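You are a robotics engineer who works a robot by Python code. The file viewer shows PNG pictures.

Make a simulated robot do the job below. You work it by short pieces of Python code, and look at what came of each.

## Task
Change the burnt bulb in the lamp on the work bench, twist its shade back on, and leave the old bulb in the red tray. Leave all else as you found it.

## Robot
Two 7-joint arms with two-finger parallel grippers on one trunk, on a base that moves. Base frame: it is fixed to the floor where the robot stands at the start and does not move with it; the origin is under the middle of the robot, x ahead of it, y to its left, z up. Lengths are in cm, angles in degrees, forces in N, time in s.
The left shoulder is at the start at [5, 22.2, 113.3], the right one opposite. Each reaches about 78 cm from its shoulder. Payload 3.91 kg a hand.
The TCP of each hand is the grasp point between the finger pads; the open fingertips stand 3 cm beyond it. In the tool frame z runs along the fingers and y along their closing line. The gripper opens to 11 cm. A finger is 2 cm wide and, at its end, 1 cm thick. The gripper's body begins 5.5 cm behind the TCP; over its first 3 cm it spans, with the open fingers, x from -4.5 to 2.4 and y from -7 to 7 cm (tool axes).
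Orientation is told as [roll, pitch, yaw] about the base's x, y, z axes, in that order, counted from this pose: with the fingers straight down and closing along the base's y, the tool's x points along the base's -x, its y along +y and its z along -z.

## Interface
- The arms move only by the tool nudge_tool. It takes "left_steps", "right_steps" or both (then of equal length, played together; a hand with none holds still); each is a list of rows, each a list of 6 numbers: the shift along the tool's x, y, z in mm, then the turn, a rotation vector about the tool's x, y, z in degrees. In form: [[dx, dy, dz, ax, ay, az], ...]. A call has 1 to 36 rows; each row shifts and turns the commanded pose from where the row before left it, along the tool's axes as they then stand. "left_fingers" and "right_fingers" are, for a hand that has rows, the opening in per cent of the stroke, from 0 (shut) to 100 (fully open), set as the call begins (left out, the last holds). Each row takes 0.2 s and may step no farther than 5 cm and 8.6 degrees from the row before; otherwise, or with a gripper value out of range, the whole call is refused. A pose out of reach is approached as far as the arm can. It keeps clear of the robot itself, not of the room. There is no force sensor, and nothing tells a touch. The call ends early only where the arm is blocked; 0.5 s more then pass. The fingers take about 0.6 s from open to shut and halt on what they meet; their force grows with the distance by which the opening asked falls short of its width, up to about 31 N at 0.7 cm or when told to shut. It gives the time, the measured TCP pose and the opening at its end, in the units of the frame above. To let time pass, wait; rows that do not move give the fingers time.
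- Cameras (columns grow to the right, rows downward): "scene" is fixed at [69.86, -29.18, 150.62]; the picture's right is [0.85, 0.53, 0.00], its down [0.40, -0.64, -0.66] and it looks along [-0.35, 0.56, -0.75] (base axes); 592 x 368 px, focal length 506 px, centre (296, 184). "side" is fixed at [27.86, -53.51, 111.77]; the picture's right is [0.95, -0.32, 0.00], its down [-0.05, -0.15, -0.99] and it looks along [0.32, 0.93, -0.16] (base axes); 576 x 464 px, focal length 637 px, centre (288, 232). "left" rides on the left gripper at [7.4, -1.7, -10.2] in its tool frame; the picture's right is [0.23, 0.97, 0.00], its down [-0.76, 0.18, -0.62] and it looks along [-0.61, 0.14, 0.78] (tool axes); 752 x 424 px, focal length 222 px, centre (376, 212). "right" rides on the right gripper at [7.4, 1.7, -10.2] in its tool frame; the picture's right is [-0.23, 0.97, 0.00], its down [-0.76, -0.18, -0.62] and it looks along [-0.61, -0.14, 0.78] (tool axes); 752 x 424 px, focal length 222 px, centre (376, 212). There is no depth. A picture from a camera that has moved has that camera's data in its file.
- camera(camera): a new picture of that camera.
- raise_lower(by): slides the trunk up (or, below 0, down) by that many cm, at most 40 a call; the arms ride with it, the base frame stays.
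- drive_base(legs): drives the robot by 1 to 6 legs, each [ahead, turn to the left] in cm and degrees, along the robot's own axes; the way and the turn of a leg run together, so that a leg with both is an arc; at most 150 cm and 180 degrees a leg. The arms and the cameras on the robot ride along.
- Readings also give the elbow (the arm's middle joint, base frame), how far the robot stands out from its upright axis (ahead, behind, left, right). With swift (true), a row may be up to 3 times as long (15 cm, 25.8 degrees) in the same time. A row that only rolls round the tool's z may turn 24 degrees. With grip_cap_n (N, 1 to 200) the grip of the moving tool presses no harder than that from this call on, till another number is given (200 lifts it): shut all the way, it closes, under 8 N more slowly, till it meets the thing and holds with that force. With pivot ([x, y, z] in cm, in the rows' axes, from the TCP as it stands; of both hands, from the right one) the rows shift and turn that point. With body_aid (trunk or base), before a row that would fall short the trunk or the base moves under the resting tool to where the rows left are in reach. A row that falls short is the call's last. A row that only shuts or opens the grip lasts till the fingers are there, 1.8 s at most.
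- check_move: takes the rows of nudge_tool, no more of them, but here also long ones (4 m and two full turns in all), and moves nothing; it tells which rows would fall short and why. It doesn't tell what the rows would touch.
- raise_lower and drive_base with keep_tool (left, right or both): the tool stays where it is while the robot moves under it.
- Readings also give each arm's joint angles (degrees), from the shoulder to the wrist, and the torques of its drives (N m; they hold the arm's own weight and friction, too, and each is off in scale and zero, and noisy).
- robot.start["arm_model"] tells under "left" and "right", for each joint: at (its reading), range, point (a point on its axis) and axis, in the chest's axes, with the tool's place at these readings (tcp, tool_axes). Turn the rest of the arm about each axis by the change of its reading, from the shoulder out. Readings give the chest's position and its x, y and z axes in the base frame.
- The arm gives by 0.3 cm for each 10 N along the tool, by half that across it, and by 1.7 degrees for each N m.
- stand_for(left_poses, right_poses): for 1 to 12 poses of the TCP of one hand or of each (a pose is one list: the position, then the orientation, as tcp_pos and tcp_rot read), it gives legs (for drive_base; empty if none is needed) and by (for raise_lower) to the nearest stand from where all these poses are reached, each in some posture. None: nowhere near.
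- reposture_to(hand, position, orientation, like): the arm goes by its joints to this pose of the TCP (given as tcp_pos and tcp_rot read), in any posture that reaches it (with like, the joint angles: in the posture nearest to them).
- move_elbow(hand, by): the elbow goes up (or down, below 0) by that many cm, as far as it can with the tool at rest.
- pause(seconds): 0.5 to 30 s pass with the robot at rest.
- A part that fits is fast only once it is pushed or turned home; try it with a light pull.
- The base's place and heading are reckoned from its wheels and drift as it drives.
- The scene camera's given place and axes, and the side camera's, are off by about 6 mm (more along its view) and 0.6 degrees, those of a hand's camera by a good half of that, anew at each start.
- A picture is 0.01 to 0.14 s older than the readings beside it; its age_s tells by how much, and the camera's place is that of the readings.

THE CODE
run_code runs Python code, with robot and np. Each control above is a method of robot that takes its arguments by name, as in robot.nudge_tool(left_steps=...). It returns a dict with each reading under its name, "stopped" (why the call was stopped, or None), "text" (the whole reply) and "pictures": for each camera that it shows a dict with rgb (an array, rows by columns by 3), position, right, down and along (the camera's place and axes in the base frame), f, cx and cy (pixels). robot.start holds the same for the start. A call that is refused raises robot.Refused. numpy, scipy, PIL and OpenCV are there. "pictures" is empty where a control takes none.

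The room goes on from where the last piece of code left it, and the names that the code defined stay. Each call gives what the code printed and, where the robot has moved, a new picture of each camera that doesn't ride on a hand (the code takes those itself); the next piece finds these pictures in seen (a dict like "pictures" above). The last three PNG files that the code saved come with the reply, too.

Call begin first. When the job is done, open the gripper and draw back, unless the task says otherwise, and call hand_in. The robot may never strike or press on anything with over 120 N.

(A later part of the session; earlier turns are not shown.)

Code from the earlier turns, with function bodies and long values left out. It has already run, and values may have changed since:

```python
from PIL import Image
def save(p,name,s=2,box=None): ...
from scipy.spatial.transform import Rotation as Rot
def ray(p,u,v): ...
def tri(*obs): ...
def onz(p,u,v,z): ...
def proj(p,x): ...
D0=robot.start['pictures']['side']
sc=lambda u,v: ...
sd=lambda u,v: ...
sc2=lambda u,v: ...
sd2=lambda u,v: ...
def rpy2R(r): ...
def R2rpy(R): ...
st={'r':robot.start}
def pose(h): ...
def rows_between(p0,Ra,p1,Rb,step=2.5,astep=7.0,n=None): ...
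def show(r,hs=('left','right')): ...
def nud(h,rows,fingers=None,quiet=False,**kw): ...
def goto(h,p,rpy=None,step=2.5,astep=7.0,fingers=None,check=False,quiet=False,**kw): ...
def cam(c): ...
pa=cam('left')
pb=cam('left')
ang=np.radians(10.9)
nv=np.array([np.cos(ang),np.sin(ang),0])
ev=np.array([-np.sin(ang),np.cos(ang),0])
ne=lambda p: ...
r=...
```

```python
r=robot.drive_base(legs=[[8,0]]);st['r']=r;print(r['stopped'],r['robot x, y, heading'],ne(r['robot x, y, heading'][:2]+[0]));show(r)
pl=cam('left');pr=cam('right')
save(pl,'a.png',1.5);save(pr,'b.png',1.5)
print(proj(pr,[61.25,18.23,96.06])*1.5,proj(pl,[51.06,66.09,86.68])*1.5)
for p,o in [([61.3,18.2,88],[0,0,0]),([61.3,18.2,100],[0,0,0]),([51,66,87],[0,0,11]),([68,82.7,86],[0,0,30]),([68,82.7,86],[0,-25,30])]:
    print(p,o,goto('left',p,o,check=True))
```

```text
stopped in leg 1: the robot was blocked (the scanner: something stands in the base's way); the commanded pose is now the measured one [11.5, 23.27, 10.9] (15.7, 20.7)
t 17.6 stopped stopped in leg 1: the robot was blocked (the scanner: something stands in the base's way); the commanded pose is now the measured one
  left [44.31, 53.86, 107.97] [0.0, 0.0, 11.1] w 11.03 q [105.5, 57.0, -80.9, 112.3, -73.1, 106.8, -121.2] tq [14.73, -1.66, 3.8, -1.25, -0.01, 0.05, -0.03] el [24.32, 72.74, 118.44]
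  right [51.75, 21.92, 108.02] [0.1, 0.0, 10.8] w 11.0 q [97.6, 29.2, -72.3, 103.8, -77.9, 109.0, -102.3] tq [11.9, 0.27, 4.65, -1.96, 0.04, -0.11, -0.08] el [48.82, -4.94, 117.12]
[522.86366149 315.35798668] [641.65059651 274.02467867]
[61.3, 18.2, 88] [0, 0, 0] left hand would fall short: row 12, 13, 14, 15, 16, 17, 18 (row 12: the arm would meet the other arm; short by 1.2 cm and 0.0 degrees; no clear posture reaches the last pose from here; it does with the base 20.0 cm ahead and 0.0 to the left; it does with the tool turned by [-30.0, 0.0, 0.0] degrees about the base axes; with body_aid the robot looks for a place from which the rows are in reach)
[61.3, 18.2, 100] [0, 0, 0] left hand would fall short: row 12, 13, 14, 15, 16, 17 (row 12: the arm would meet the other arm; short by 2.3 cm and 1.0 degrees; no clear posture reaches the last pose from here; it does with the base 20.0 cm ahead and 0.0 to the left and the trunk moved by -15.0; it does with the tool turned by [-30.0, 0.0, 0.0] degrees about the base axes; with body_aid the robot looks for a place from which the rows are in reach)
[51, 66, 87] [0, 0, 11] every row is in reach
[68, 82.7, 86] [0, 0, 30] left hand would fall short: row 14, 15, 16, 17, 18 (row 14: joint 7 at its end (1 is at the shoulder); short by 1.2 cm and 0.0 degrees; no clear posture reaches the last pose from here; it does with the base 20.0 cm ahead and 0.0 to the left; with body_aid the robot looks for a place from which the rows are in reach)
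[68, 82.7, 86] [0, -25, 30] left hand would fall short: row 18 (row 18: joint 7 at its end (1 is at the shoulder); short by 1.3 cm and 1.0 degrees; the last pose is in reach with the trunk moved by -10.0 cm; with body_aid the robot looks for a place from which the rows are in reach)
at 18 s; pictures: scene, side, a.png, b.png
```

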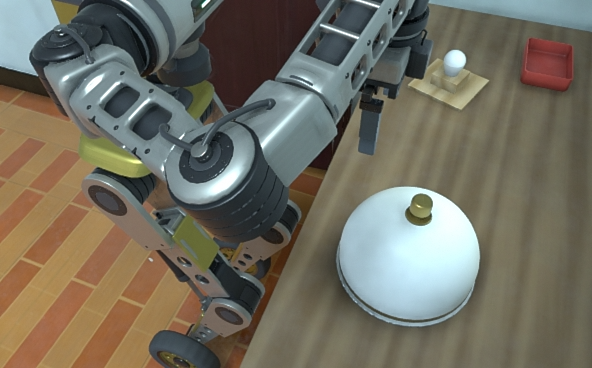

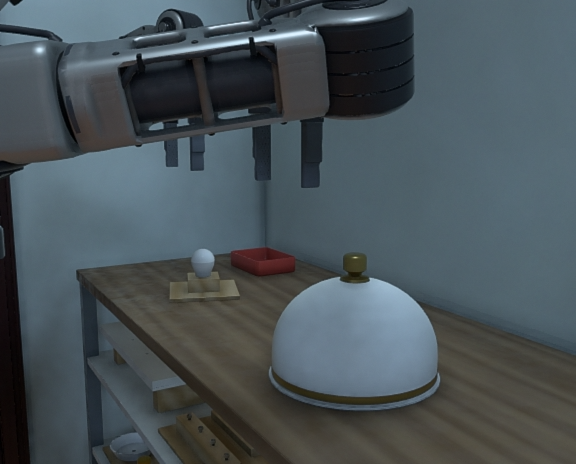

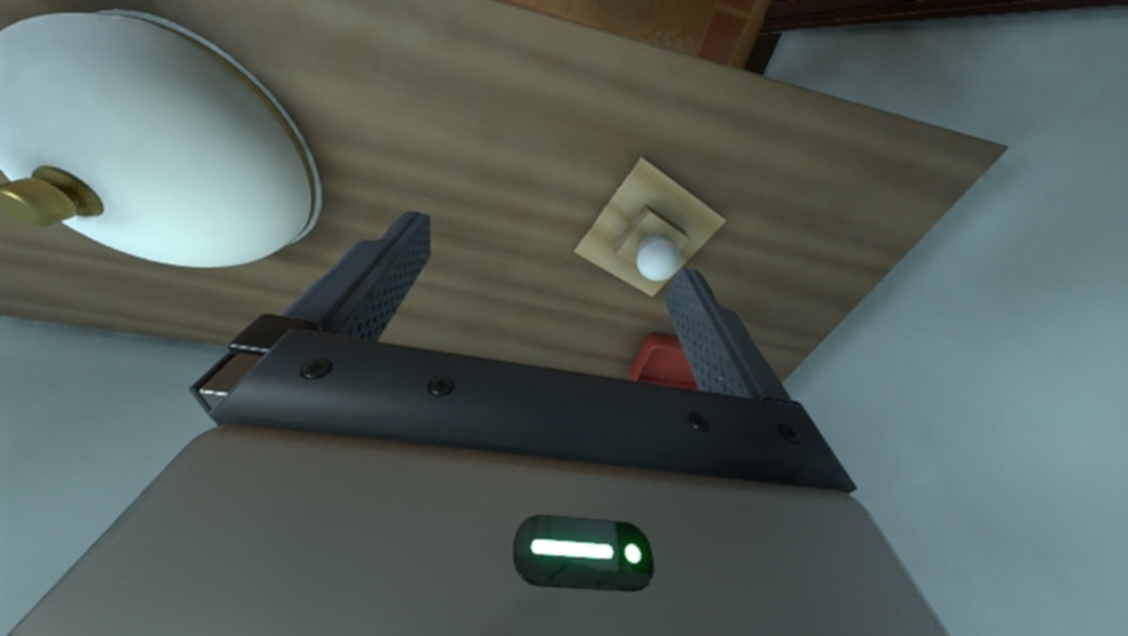

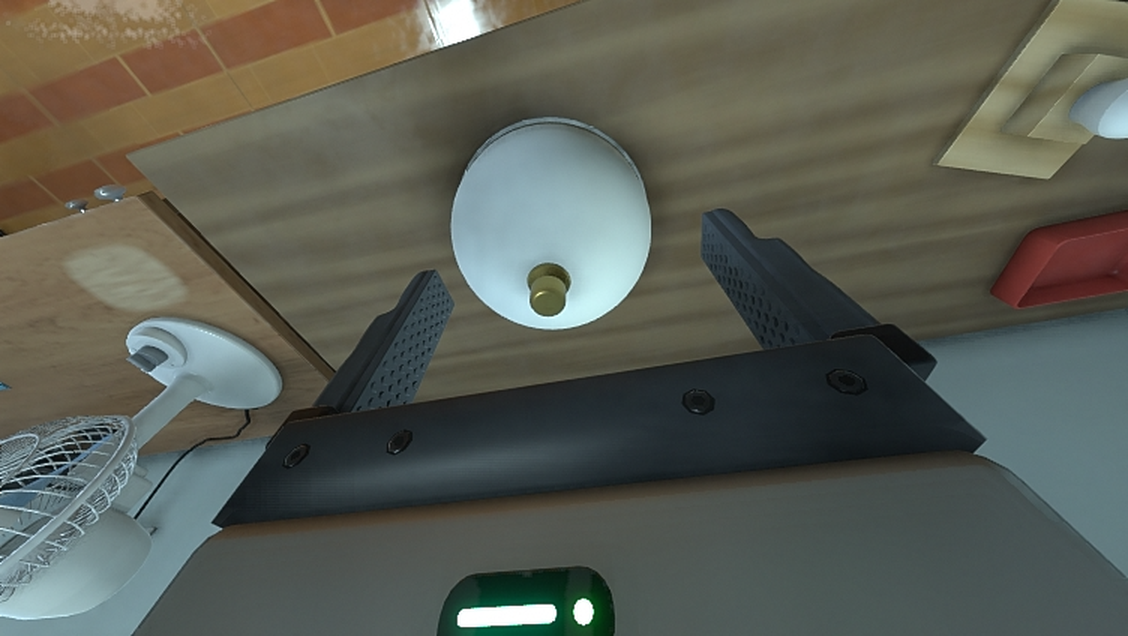

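```python
import cv2
k0=onz(pr,548/1.5,299/1.5,96);print(k0, onz(pl,657/1.5,259/1.5,86.7))
goto('right',[k0[0],k0[1],103],[0,0,11])
views=[]
def snap(h,tag=None):
    p=cam(h);p['tcp'],p['R']=pose(h);p['tag']=tag;return p
views.append(snap('right'))
for i in range(2):
    r=nud('right',[[0,0,0,0,0,15]]*6)
    views.append(snap('right'))
print(r['text'])
def tile(ps,name,box,s=3,cols=3):
    ims=[Image.fromarray(p['rgb']).crop(box) for p in ps]
    w,h=int(ims[0].width*s),int(ims[0].height*s)
    im=Image.new('RGB',(w*min(cols,len(ims)),h*((len(ims)+cols-1)//cols)))
    for i,x in enumerate(ims): im.paste(x.resize((w,h),Image.LANCZOS),(w*(i%cols),h*(i//cols)))
    im.save(name)
tile(views,'a.png',(270,20,490,260),2.2)
```

```text
[59.69 20.46 96.  ] [48.82 66.56 86.7 ]
t 18.9 stopped None
  right [59.71, 20.5, 102.88] [0.2, 0.1, 10.8] w 11.0 q [97.3, 30.6, -83.3, 90.5, -83.4, 100.3, -119.1] tq [13.52, 0.39, 4.97, -1.31, -0.05, -0.16, -0.03] el [49.24, -5.55, 116.76]
t 20.6 stopped None
  right [59.59, 20.47, 103.03] [-0.1, 0.0, -79.1] w 11.0 q [99.7, 30.8, -86.6, 90.5, -81.3, 98.3, -29.4] tq [13.0, 0.5, 4.8, -1.51, 0.0, -0.2, -0.04] el [48.82, -6.06, 117.64]
t 22.1 stopped None
  right [59.74, 20.5, 103.05] [0.1, -0.3, -169.2] w 11.0 q [102.3, 30.8, -90.7, 90.6, -79.3, 95.7, 60.3] tq [13.32, 0.12, 4.99, -1.73, 0.0, -0.16, -0.1] el [48.55, -6.02, 118.67]
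time_s: 22.1
left_tcp_pos: [44.3, 53.87, 107.97]
left_tcp_rot: [0.0, 0.0, 11.2]
left_gripper_width: 11.03
left_joint angles: [105.2, 57.1, -81.0, 112.5, -73.3, 106.6, -121.2]
left_joint torques: [14.77, -1.92, 3.65, -1.33, -0.01, 0.07, -0.02]
left_elbow: [24.18, 72.96, 117.96]
right_tcp_pos: [59.74, 20.5, 103.05]
right_tcp_rot: [0.1, -0.3, -169.2]
right_gripper_width: 11.0
right_joint angles: [102.3, 30.8, -90.7, 90.6, -79.3, 95.7, 60.3]
right_joint torques: [13.32, 0.12, 4.99, -1.73, 0.0, -0.16, -0.1]
right_elbow: [48.55, -6.02, 118.67]
right joints allow a turn about the tool's z of: [110.0, -230.0]
trunk travel left (down, up): [-37.2, 11.0]
robot x, y, heading: [11.5, 23.27, 10.9]
stands out: [57.0, 29.3, 52.6, 41.8]
chest position: [11.36, 23.34, 113.25]
chest axes: [[0.9819, 0.1892, 0.0], [-0.1892, 0.9819, 0.0], [0.0, 0.0, 1.0]]
at 22 s; pictures: scene, side, a.png
```

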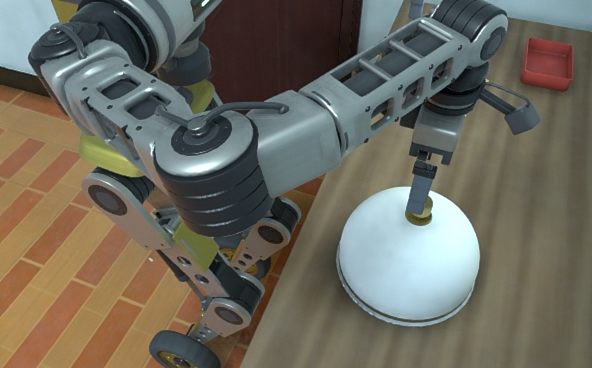

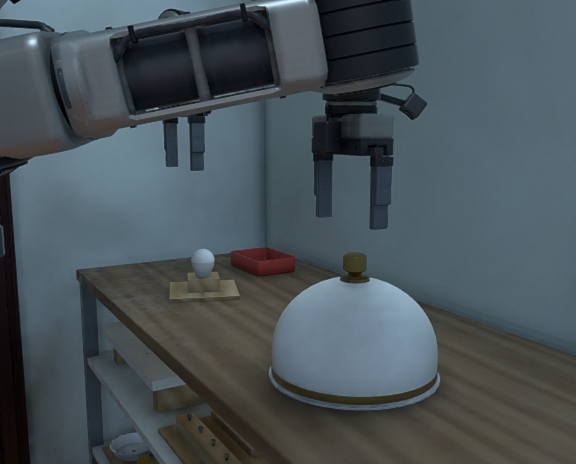

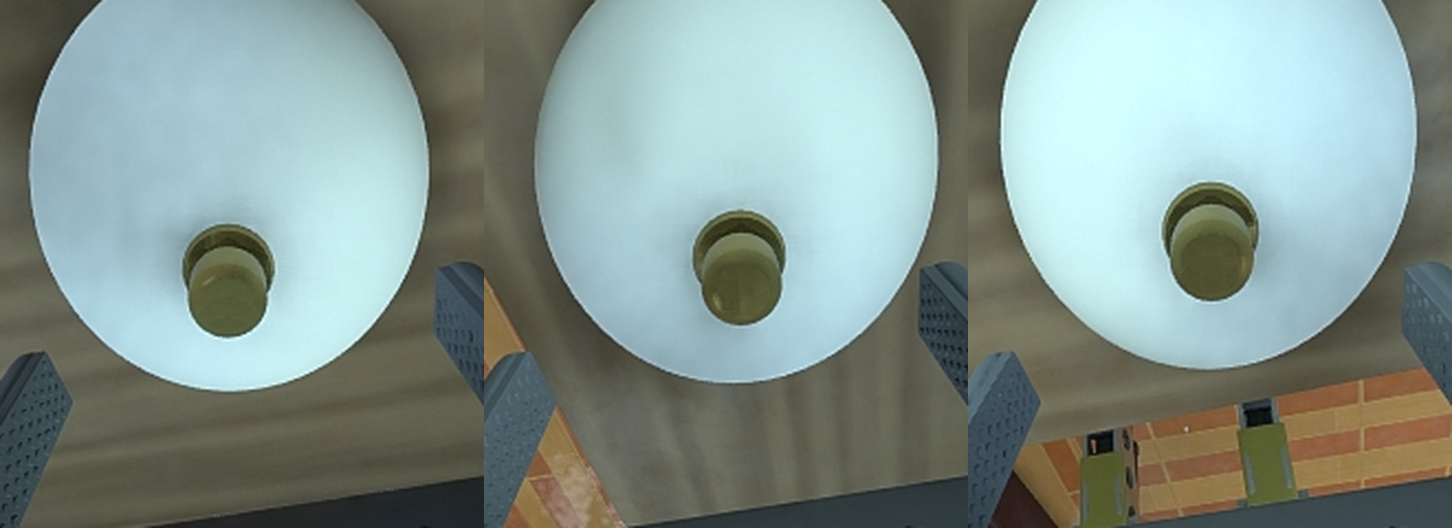

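```python
def brass(p,box=(330,70,430,200)):
    a=p['rgb'].astype(float);m=((a[...,0]+a[...,1])/2-a[...,2]>12)&(a.sum(2)<480)
    mm=np.zeros_like(m);mm[box[1]:box[3],box[0]:box[2]]=m[box[1]:box[3],box[0]:box[2]]
    n,lab,stt,cen=cv2.connectedComponentsWithStats(mm.astype(np.uint8));i=1+np.argmax(stt[1:,4])
    return stt[i],cen[i]+.5
obs=[]
for p in views:
    s,c=brass(p);print(s,c); obs.append((p,c[0],c[1]))
print(tri(*obs))
obs=[(views[0],270+227/2.2,20+300/2.2),(views[1],270+(741-484)/2.2,20+288/2.2),(views[2],270+(1212-968)/2.2,20+262/2.2)]
print(tri(*obs),[onz(*o,96) for o in obs])
for p in views: print(p['tcp'],p['R'].T@(p['position']-p['tcp']))
```

```text
[ 354  122   40   50 1581] [373.70493359 146.89784946]
[ 366  116   40   51 1632] [386.26654412 141.04534314]
[ 359  103   42   53 1751] [380.52912621 129.13906339]
(array([60.48, 20.29, 92.58]), [0.15, 0.11, 0.16])
(array([60.42, 20.29, 94.86]), [0.14, 0.14, 0.15]) [array([59.83, 20.44, 96.  ]), array([60.52, 20.79, 96.  ]), array([60.76, 20.18, 96.  ])]
[ 59.71  20.5  102.88] [  7.41060165   1.89383114 -10.21053313]
[ 59.59  20.47 103.03] [  7.45183843   1.79414779 -10.11314678]
[ 59.74  20.5  103.05] [  7.28300272   1.52947431 -10.27562065]
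at 22 s; pictures: none, as the robot has not moved
```

```python
K=np.array([60.43,20.29])
goto('right',[K[0],K[1],101],[0,0,-114],astep=8)
pd=cam('side');ps=cam('scene');pr=snap('right')
save(pd,'a.png',6,(290,170,430,300));save(pr,'b.png',3,(230,30,530,270))
def onplane(p,u,v,x0):
    o,d=ray(p,u,v);n=np.array([p['along'][0],p['along'][1],0]);return (o+d*((np.array(x0)-o)@n)/(d@n)).round(2)
print(onplane(pd,355,256,[61.25,18.2,96]))
```

```text
t 24.0 stopped None
  right [60.35, 20.31, 101.06] [0.1, 0.2, -113.5] w 11.0 q [99.5, 31.2, -90.1, 90.3, -81.9, 94.6, 3.9] tq [13.28, 0.09, 5.18, -1.7, 0.04, -0.11, -0.05] el [48.96, -6.03, 117.2]
[61.22 18.21 95.87]
at 24 s; pictures: scene, side, a.png, b.png
```

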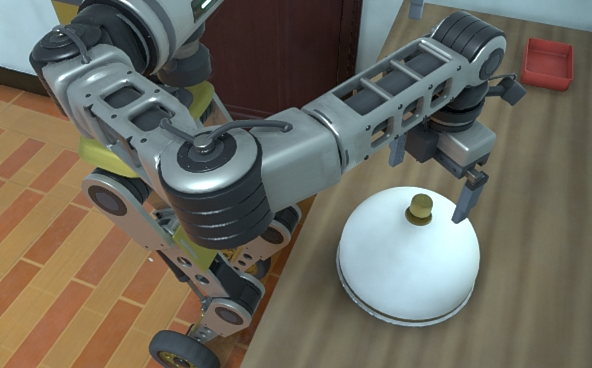

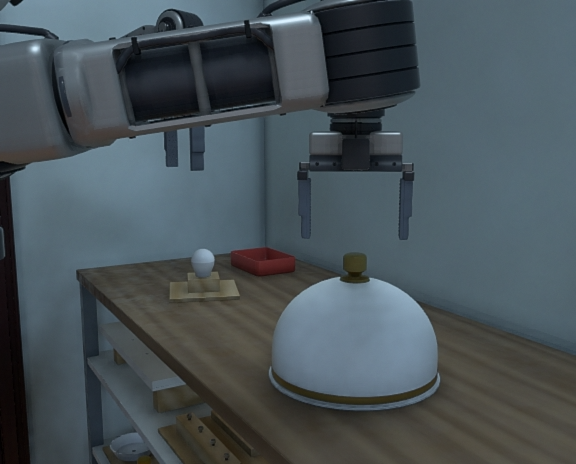

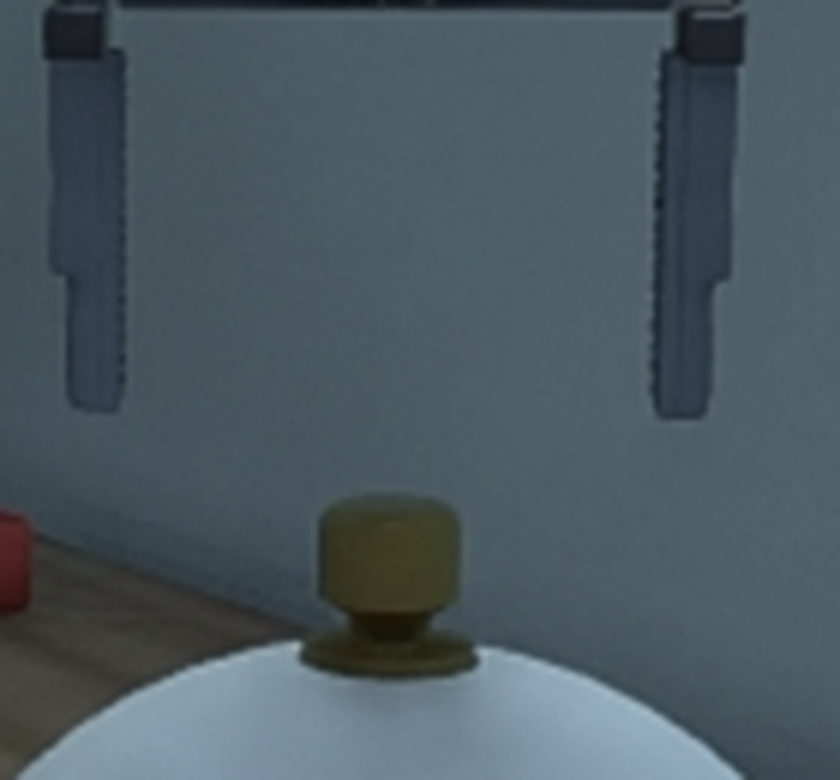

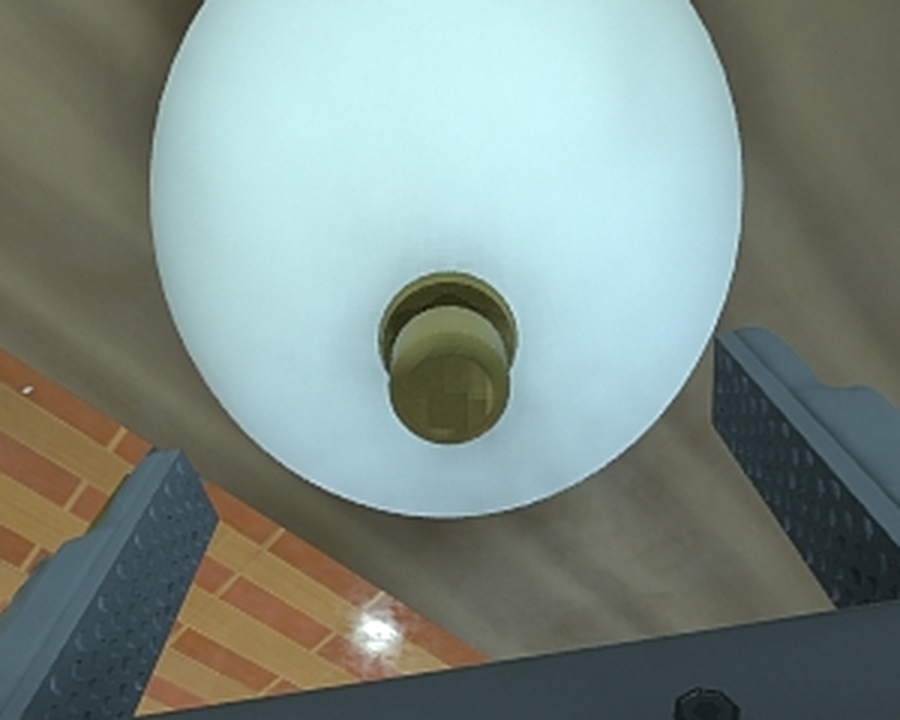

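```python
goto('right',[K[0],K[1],96.55],[0,0,-114],step=1.0,fingers=50)
pd=cam('side');save(pd,'a.png',6,(290,170,430,300))
r=nud('right',[[0,0,0,0,0,0]]*3,fingers=0,grip_cap_n=30)
r=nud('right',[[0,0,0,0,0,0]]*3)
G0=snap('right');pd=cam('side');save(pd,'b.png',4,(255,190,455,420));save(G0,'c.png',1.5)
SD1=pd;SC1=cam('scene')
```

```text
t 25.4 stopped None
  right [60.4, 20.28, 96.28] [0.0, 0.2, -114.0] w 5.52 q [94.9, 31.8, -92.4, 91.6, -85.9, 89.9, 4.7] tq [13.55, 0.57, 5.18, -1.41, 0.01, -0.18, -0.12] el [48.92, -6.36, 115.07]
t 26.4 stopped None
  right [60.41, 20.27, 96.29] [0.0, 0.2, -114.0] w 2.95 q [94.9, 31.7, -92.4, 91.6, -85.9, 89.9, 4.7] tq [13.25, -0.89, 5.36, -0.78, 0.4, -0.42, -0.03] el [48.92, -6.36, 115.07]
t 27.1 stopped None
  right [60.41, 20.27, 96.29] [0.0, 0.2, -114.0] w 2.95 q [94.9, 31.7, -92.4, 91.6, -85.9, 89.9, 4.7] tq [13.3, -0.94, 5.47, -0.71, 0.44, -0.44, -0.05] el [48.92, -6.36, 115.07]
at 27 s; pictures: scene, side, a.png, b.png, c.png
```

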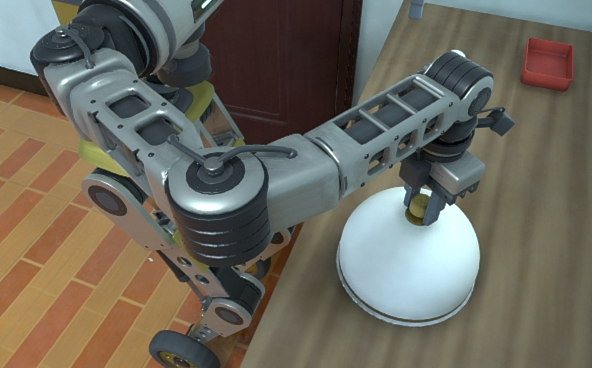

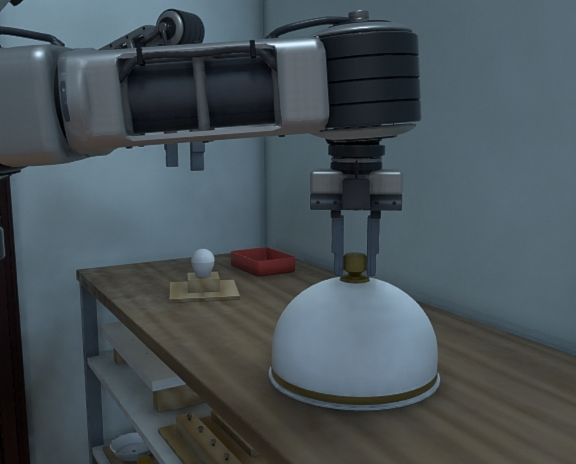

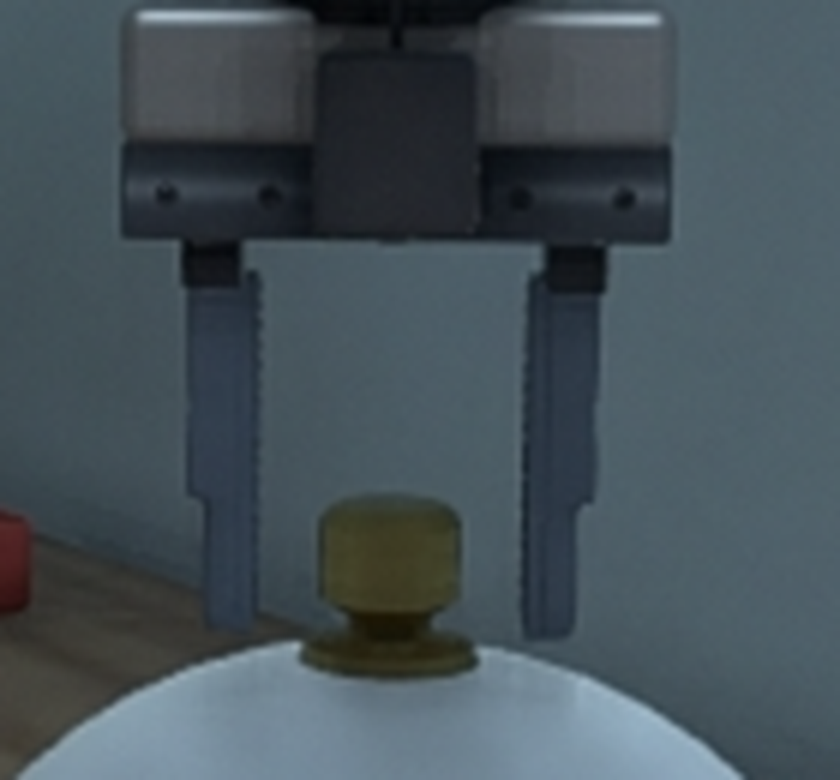

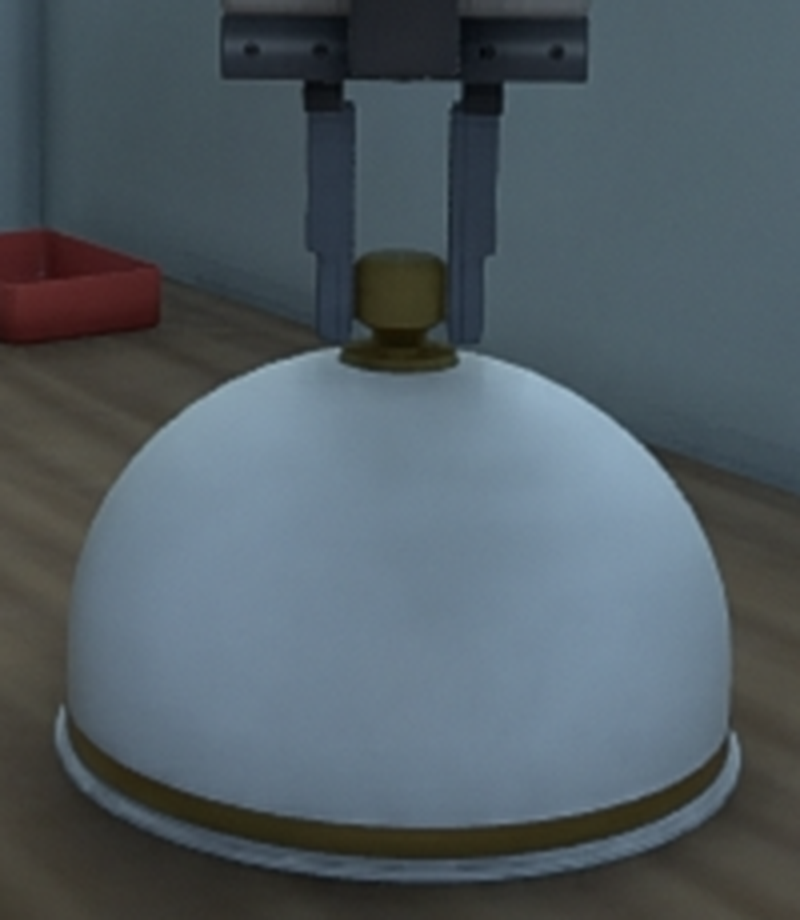

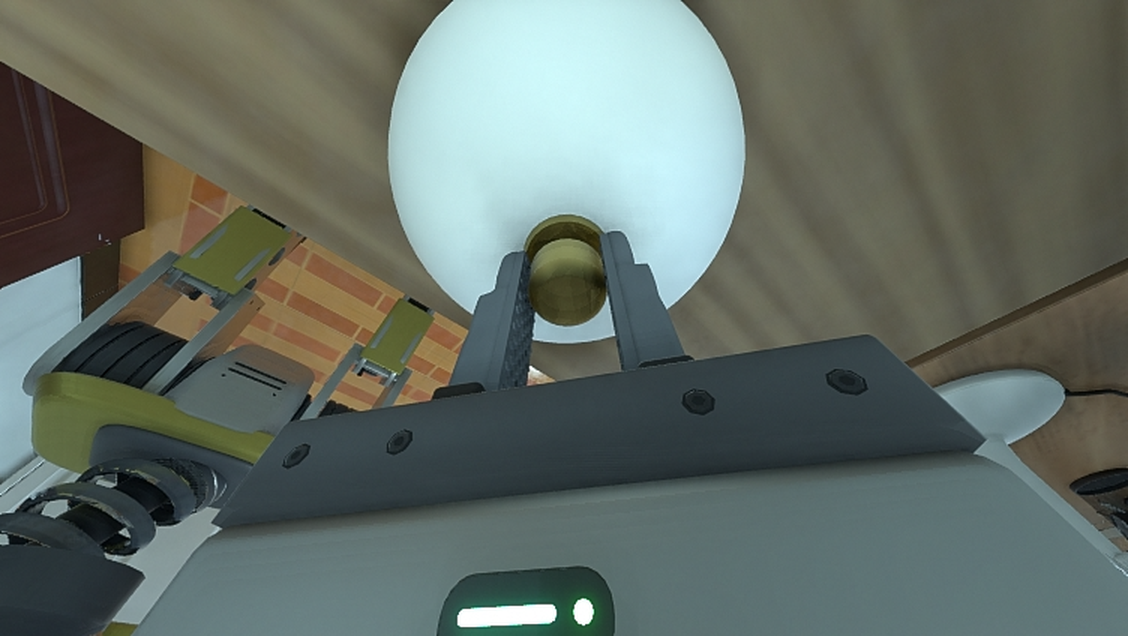

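```python
AM=robot.start['arm_model']
def fk(h,q):
    m=AM[h];R=np.eye(3);t=np.zeros(3);ax=[];pt=[]
    for i in range(7):
        a=R@np.array(m['axis'][i]);p=R@np.array(m['point'][i])+t
        ax.append(a);pt.append(p)
        Q=Rot.from_rotvec(a/np.linalg.norm(a)*np.radians(q[i]-m['at'][i])).as_matrix()
        R=Q@R;t=Q@(t-p)+p
    return np.array(ax),np.array(pt),R@np.array(m['tcp'])+t
def wrench(h,r,tq0):
    ax,pt,tcp=fk(h,r[h+'_joint angles']);C=np.array(r['chest axes']).T
    J=np.hstack([np.cross(ax,(tcp-pt)/100)@C.T,ax@C.T])
    sig=np.array([.35,.3,.15,.12,.04,.04,.03])
    w=np.linalg.lstsq(J/sig[:,None],(np.array(r[h+'_joint torques'])-tq0)/sig,rcond=None)[0]
    return w.round(2)   # what the hand exerts on the thing
tq0=np.array([13.45,0.35,5.18,-1.5,0.02,-0.15,-0.08])
print(wrench('right',st['r'],tq0))
pics=[];hp=[]
for i in range(4):
    r=nud('right',[[0,0,0,0,0,-4]]*2,quiet=True)
    print(r['right_tcp_pos'],r['right_tcp_rot'],r['right_gripper_width'],r['right_joint torques'][6],wrench('right',r,tq0))
    pics.append(cam('side'));hp.append(snap('right'))
tile(pics,'a.png',(255,230,455,420),3,2);tile(hp,'b.png',(300,100,460,260),4,2)
```

```text
[-2.11  2.46 -0.09 -0.06 -0.1  -0.03]
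[60.4, 20.31, 96.31] [0.1, 0.1, -106.8] 2.95 -0.41 [-1.04  0.29  0.55  0.   -0.27  0.33]
[60.25, 20.18, 96.36] [-0.1, 0.1, -98.2] 2.95 0.02 [ 0.35 -0.2   2.37 -0.34 -0.19 -0.1 ]
[60.56, 20.04, 96.31] [0.1, 0.2, -90.2] 2.95 -0.16 [ 2.55  3.    3.47 -0.57  0.55  0.08]
[60.54, 20.05, 96.34] [0.2, 0.1, -82.1] 2.95 -0.15 [ 0.42  5.1   0.95 -0.5   0.19  0.07]
at 30 s; pictures: scene, side, a.png, b.png
```

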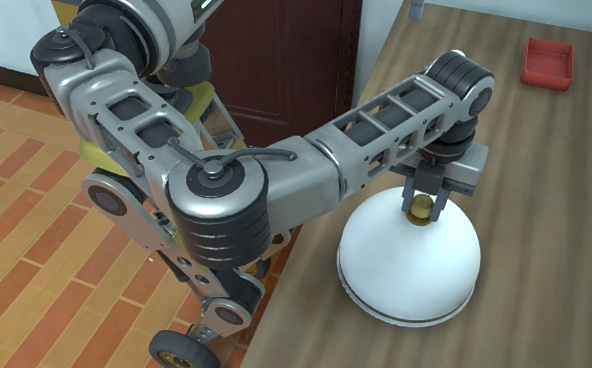

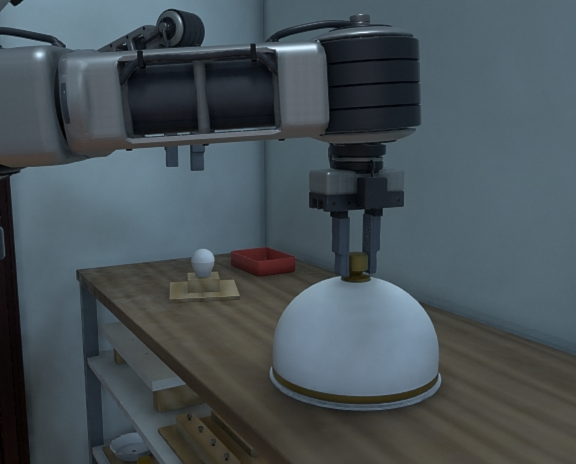

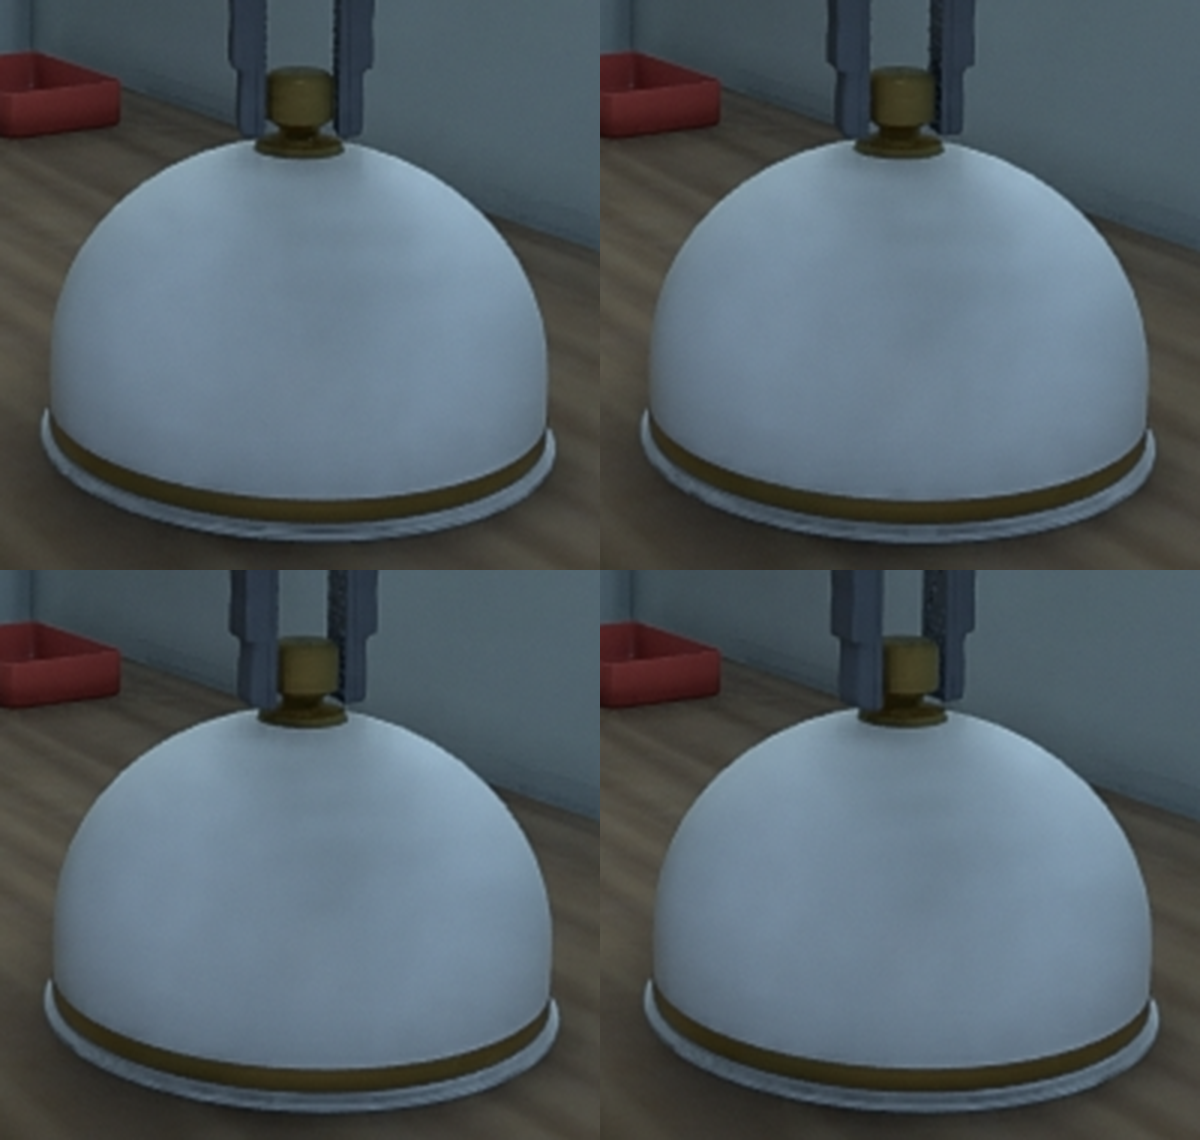

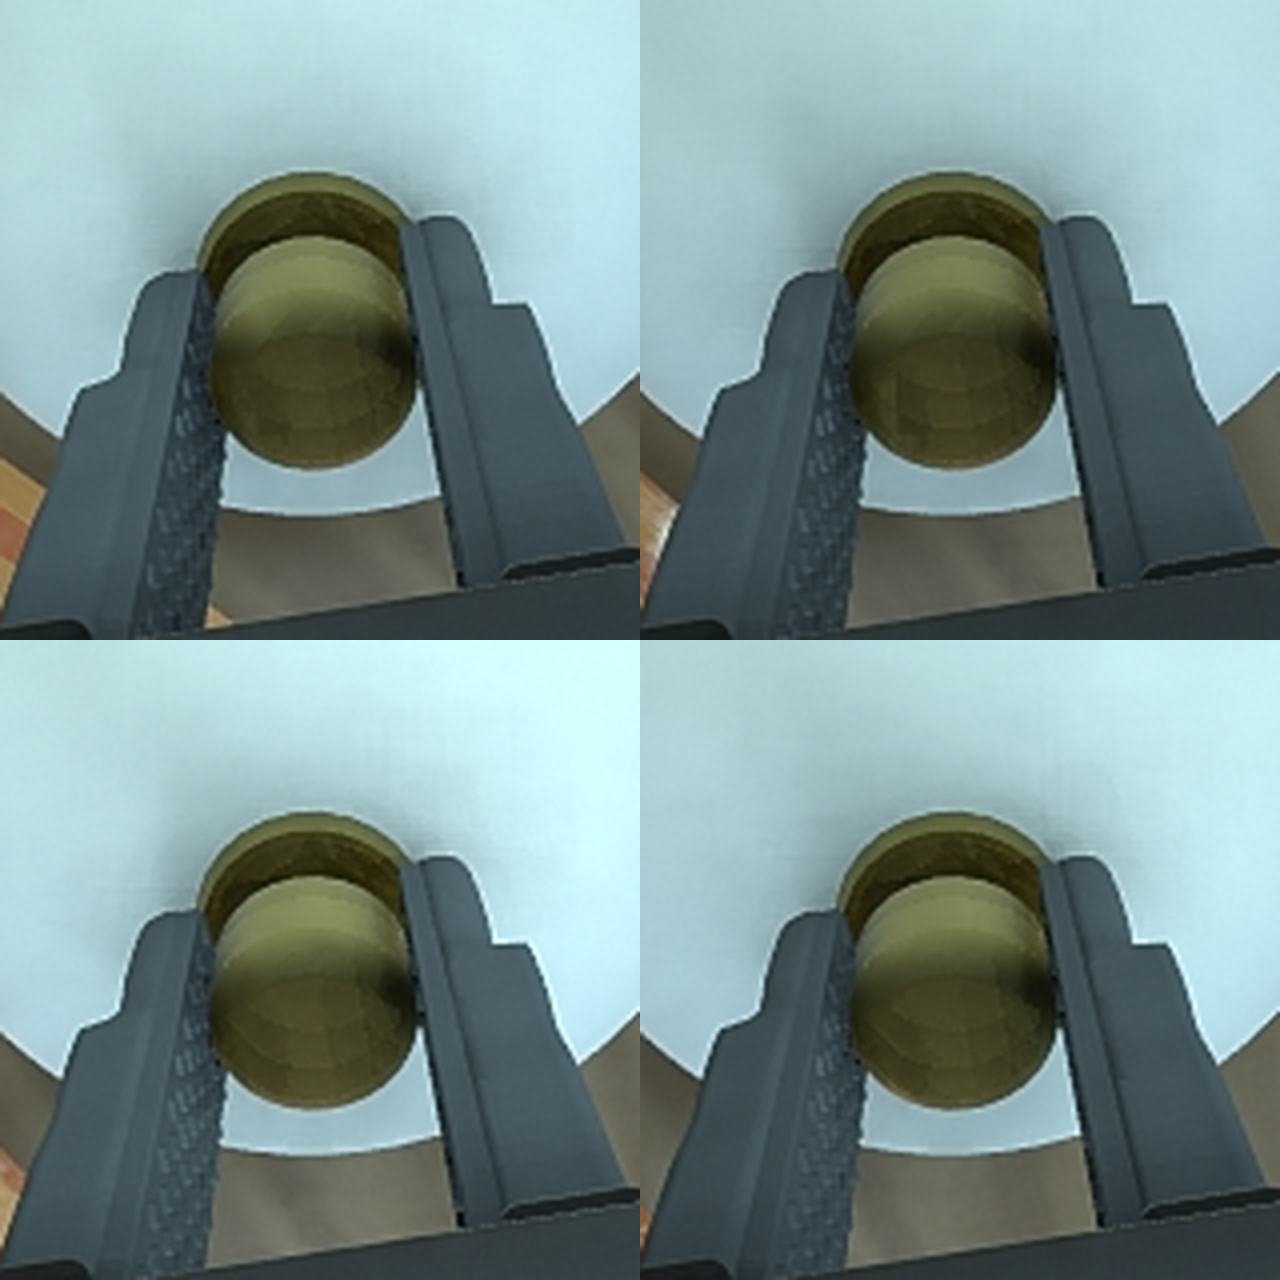

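```python
pics=[]
for i in range(4):
    r=nud('right',[[0,0,-2,0,0,0]],quiet=True)
    w=wrench('right',r,tq0)
    print(r['right_tcp_pos'],r['right_tcp_rot'],r['right_gripper_width'],r['right_joint torques'][6],w)
    pics.append(cam('side'))
    if w[2]>12: break
tile(pics,'a.png',(255,230,455,420),3,2)
```

```text
[60.54, 20.06, 96.34] [0.1, 0.0, -82.0] 2.95 -0.05 [-2.77  1.78  5.14 -0.03 -0.23 -0.03]
[60.38, 20.23, 96.47] [0.0, 0.1, -82.0] 2.95 -0.03 [ 1.34  1.67  8.78 -0.36  0.33 -0.05]
[60.46, 20.36, 96.74] [0.0, 0.1, -82.0] 2.95 -0.1 [ 0.33 -0.38  8.7   0.02  0.12  0.02]
[60.33, 20.03, 96.89] [0.0, 0.1, -82.3] 2.95 -0.04 [-1.91 -1.27  8.55  0.19 -0.28 -0.04]
at 32 s; pictures: scene, side, a.png
```

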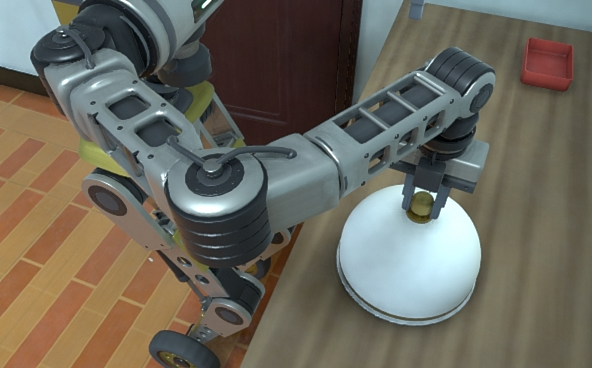

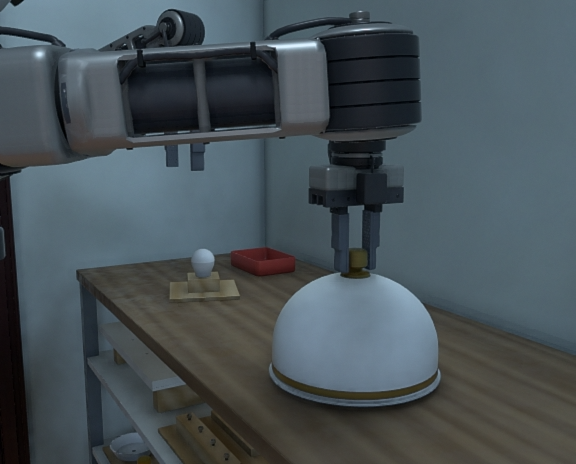

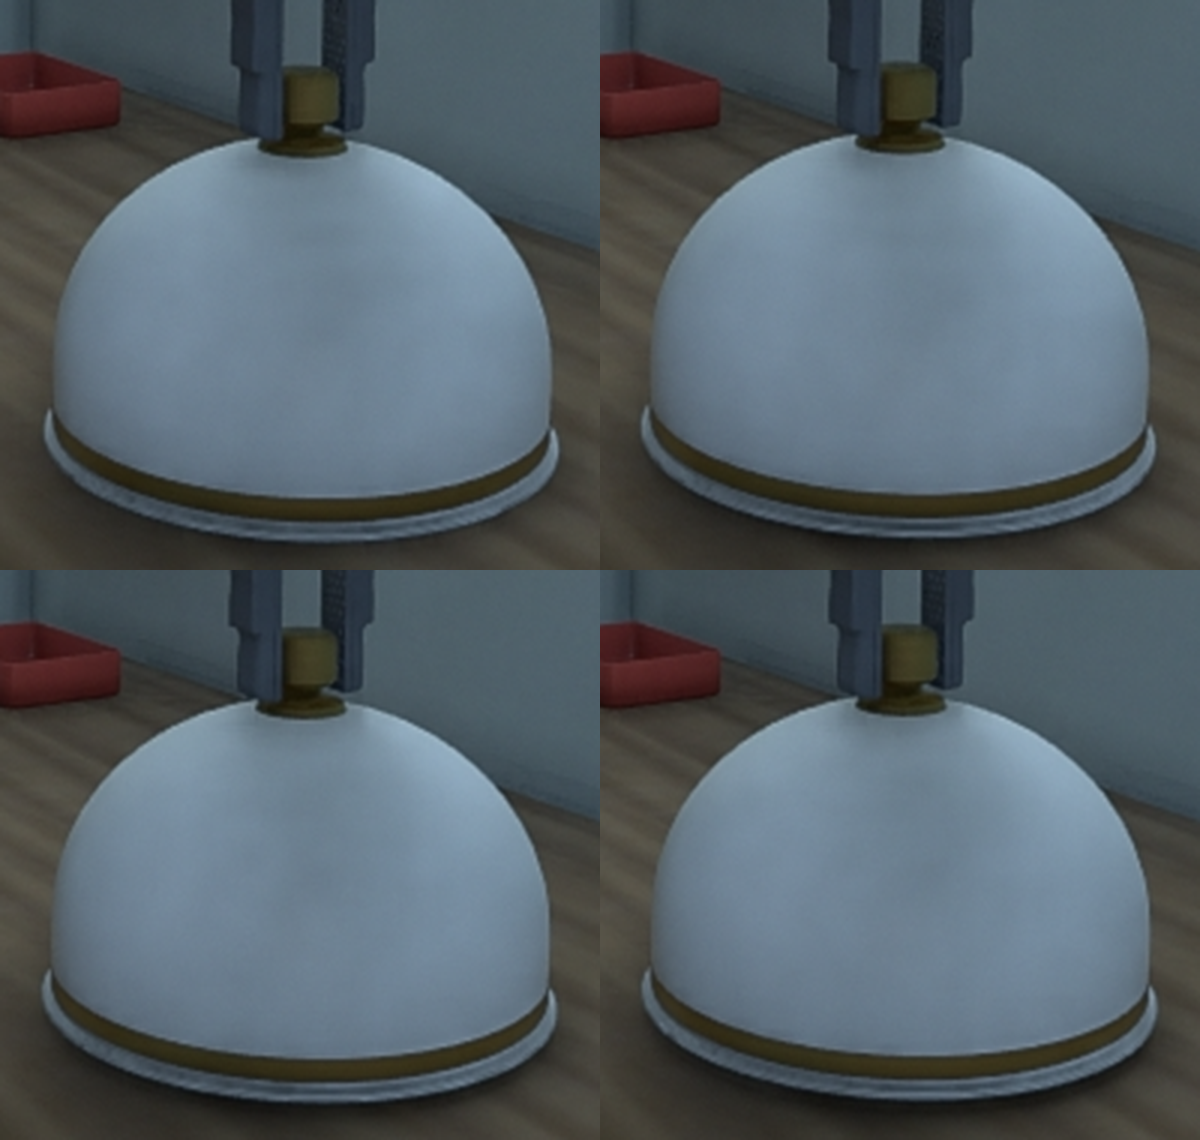

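```python
def avg(c,n=4):
    ps=[cam(c) for i in range(n)];p=dict(ps[0]);p['rgb']=np.mean([x['rgb'] for x in ps],0);return p
def enh(p,name,box,s,g=0.6):
    a=np.asarray(p['rgb'],float)[box[1]:box[3],box[0]:box[2]];a=(a/a.max())**g*255
    Image.fromarray(a.astype(np.uint8)).resize((int(a.shape[1]*s),int(a.shape[0]*s)),Image.BICUBIC).save(name)
enh(avg('side'),'a.png',(260,350,450,425),7)
enh(D0,'b.png',(260,350,450,425),7)
enh(cam('left'),'c.png',(0,0,260,220),4)
```

```text
at 32 s; pictures: a.png, b.png, c.png
```

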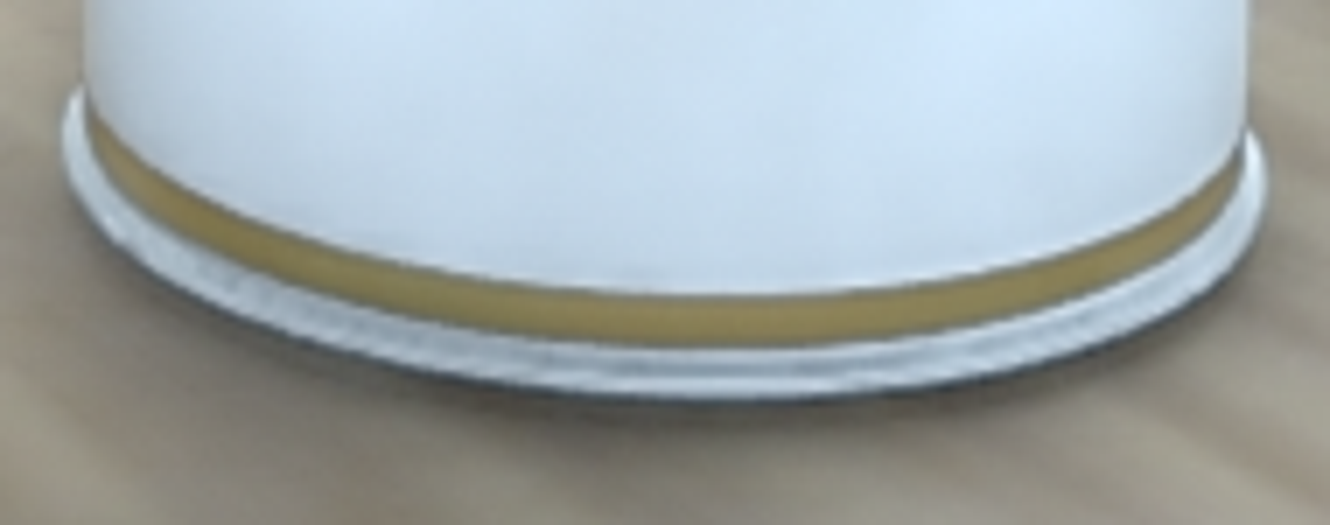

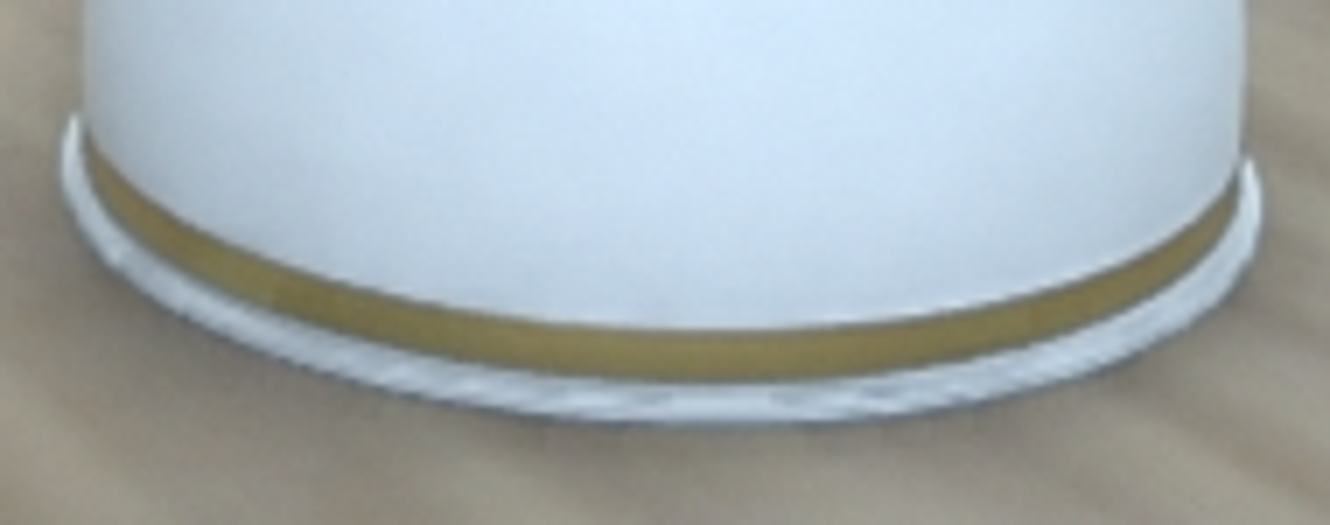

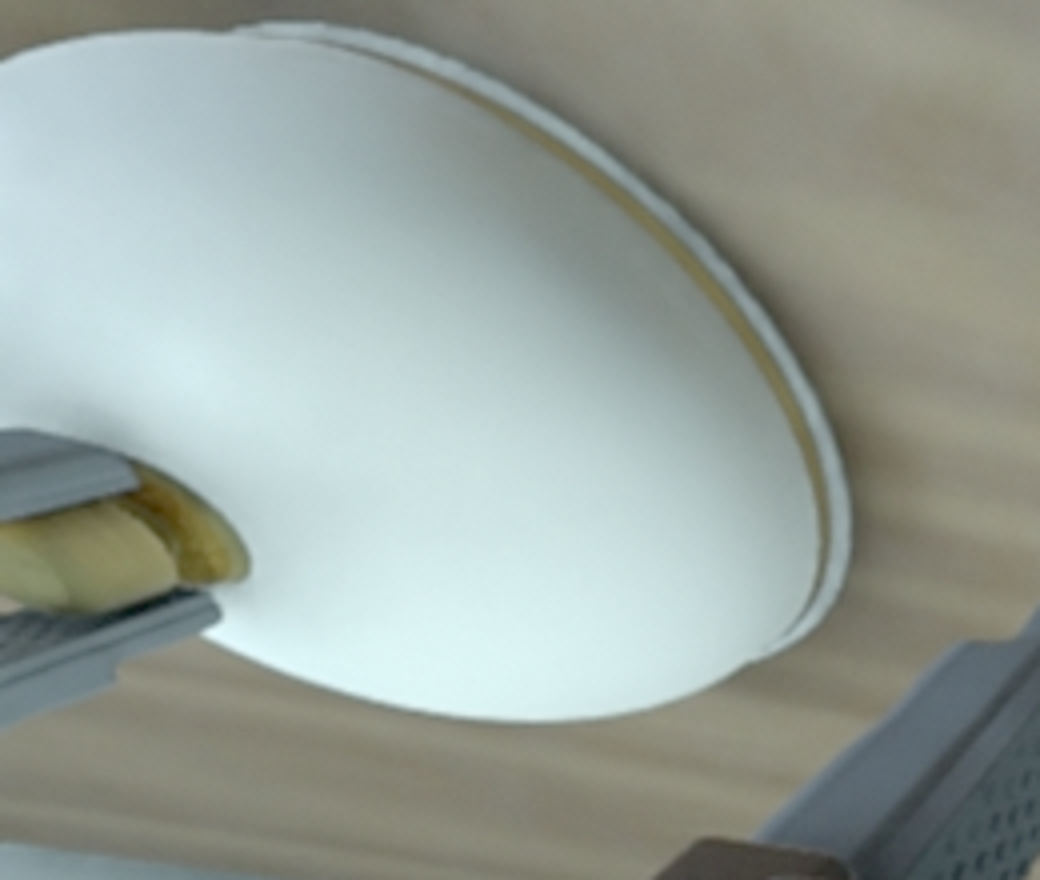

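```python
def gap(p):
    a=np.asarray(p['rgb'],float)[385:425,356:366].mean(1)
    br=(a[:,0]+a[:,1])/2-a[:,2]; lum=a[:,2]
    # top edge of band (blue channel falls), lower edge of band (rises), lower edge of plate (falls)
    d=np.diff(lum);i0=int(np.argmin(d[:18]));i1=i0+int(np.argmax(d[i0:i0+11]));i2=i1+3+int(np.argmin(d[i1+3:i1+14]))
    f=lambda i,s:385+1+(np.arange(i-1,i+2)*np.clip(s*d[i-1:i+2],0,None)).sum()/np.clip(s*d[i-1:i+2],0,None).sum()
    return round(f(i0,-1),2),round(f(i1,1),2),round(f(i2,-1),2)
print(gap(D0),gap(cam('side')))
def rep(h,r,t0): 
    w=wrench(h,r,t0);print(r[h+'_tcp_pos'],r[h+'_tcp_rot'],r[h+'_gripper_width'],w,end=' ');return w
r=nud('right',[[0,0,2,0,0,0]]*4+[[0,0,1,0,0,0]],quiet=True);rep('right',r,tq0);print(gap(cam('side')))
pics=[]
for i in range(8):
    r=nud('right',[[0,0,0,0,0,-2.5]]*2,quiet=True)
    w=rep('right',r,tq0);pics.append(cam('side'));print(gap(pics[-1]))
    if w[5]>0.22: break
```

```text
(np.float64(397.09), np.float64(405.07), np.float64(409.93)) (np.float64(392.1), np.float64(399.87), np.float64(406.63))
[60.41, 20.13, 96.44] [0.1, 0.1, -82.3] 2.95 [-1.2  -1.    7.36  0.15 -0.24 -0.02] (np.float64(396.2), np.float64(403.97), np.float64(410.36))
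[60.34, 20.35, 96.45] [0.0, 0.2, -77.2] 2.95 [-0.31  0.03  6.08 -0.27 -0.13 -0.03] (np.float64(396.09), np.float64(403.77), np.float64(410.28))
[60.51, 20.31, 96.42] [0.1, 0.0, -72.3] 2.95 [-3.41 -0.94  5.56  0.4  -0.6   0.08] (np.float64(395.37), np.float64(403.26), np.float64(410.01))
[60.49, 20.27, 96.42] [0.1, 0.1, -67.2] 2.95 [-0.12  0.72  5.52 -0.65  0.11 -0.07] (np.float64(396.0), np.float64(403.73), np.float64(410.23))
[60.4, 20.32, 96.46] [0.0, 0.1, -62.2] 2.95 [-2.2  -1.    3.88  0.18 -0.02 -0.02] (np.float64(395.45), np.float64(403.33), np.float64(409.97))
[60.4, 20.18, 96.43] [-0.1, 0.0, -57.3] 2.95 [-0.51  0.85  2.9  -0.24 -0.23 -0.03] (np.float64(395.72), np.float64(403.57), np.float64(410.17))
[60.39, 20.17, 96.45] [0.0, 0.1, -52.5] 2.95 [ 0.18  0.5   3.24 -0.29 -0.17  0.03] (np.float64(395.44), np.float64(403.33), np.float64(410.2))
[60.43, 20.12, 96.49] [-0.1, 0.2, -47.2] 2.95 [ 3.22  0.74  3.76 -0.6   0.51  0.  ] (np.float64(395.41), np.float64(403.3), np.float64(410.24))
[60.45, 20.09, 96.5] [0.0, 0.0, -42.1] 2.95 [-1.09 -1.18  3.08  0.21 -0.32  0.08] (np.float64(395.37), np.float64(403.21), np.float64(410.61))
at 40 s; pictures: scene, side
```

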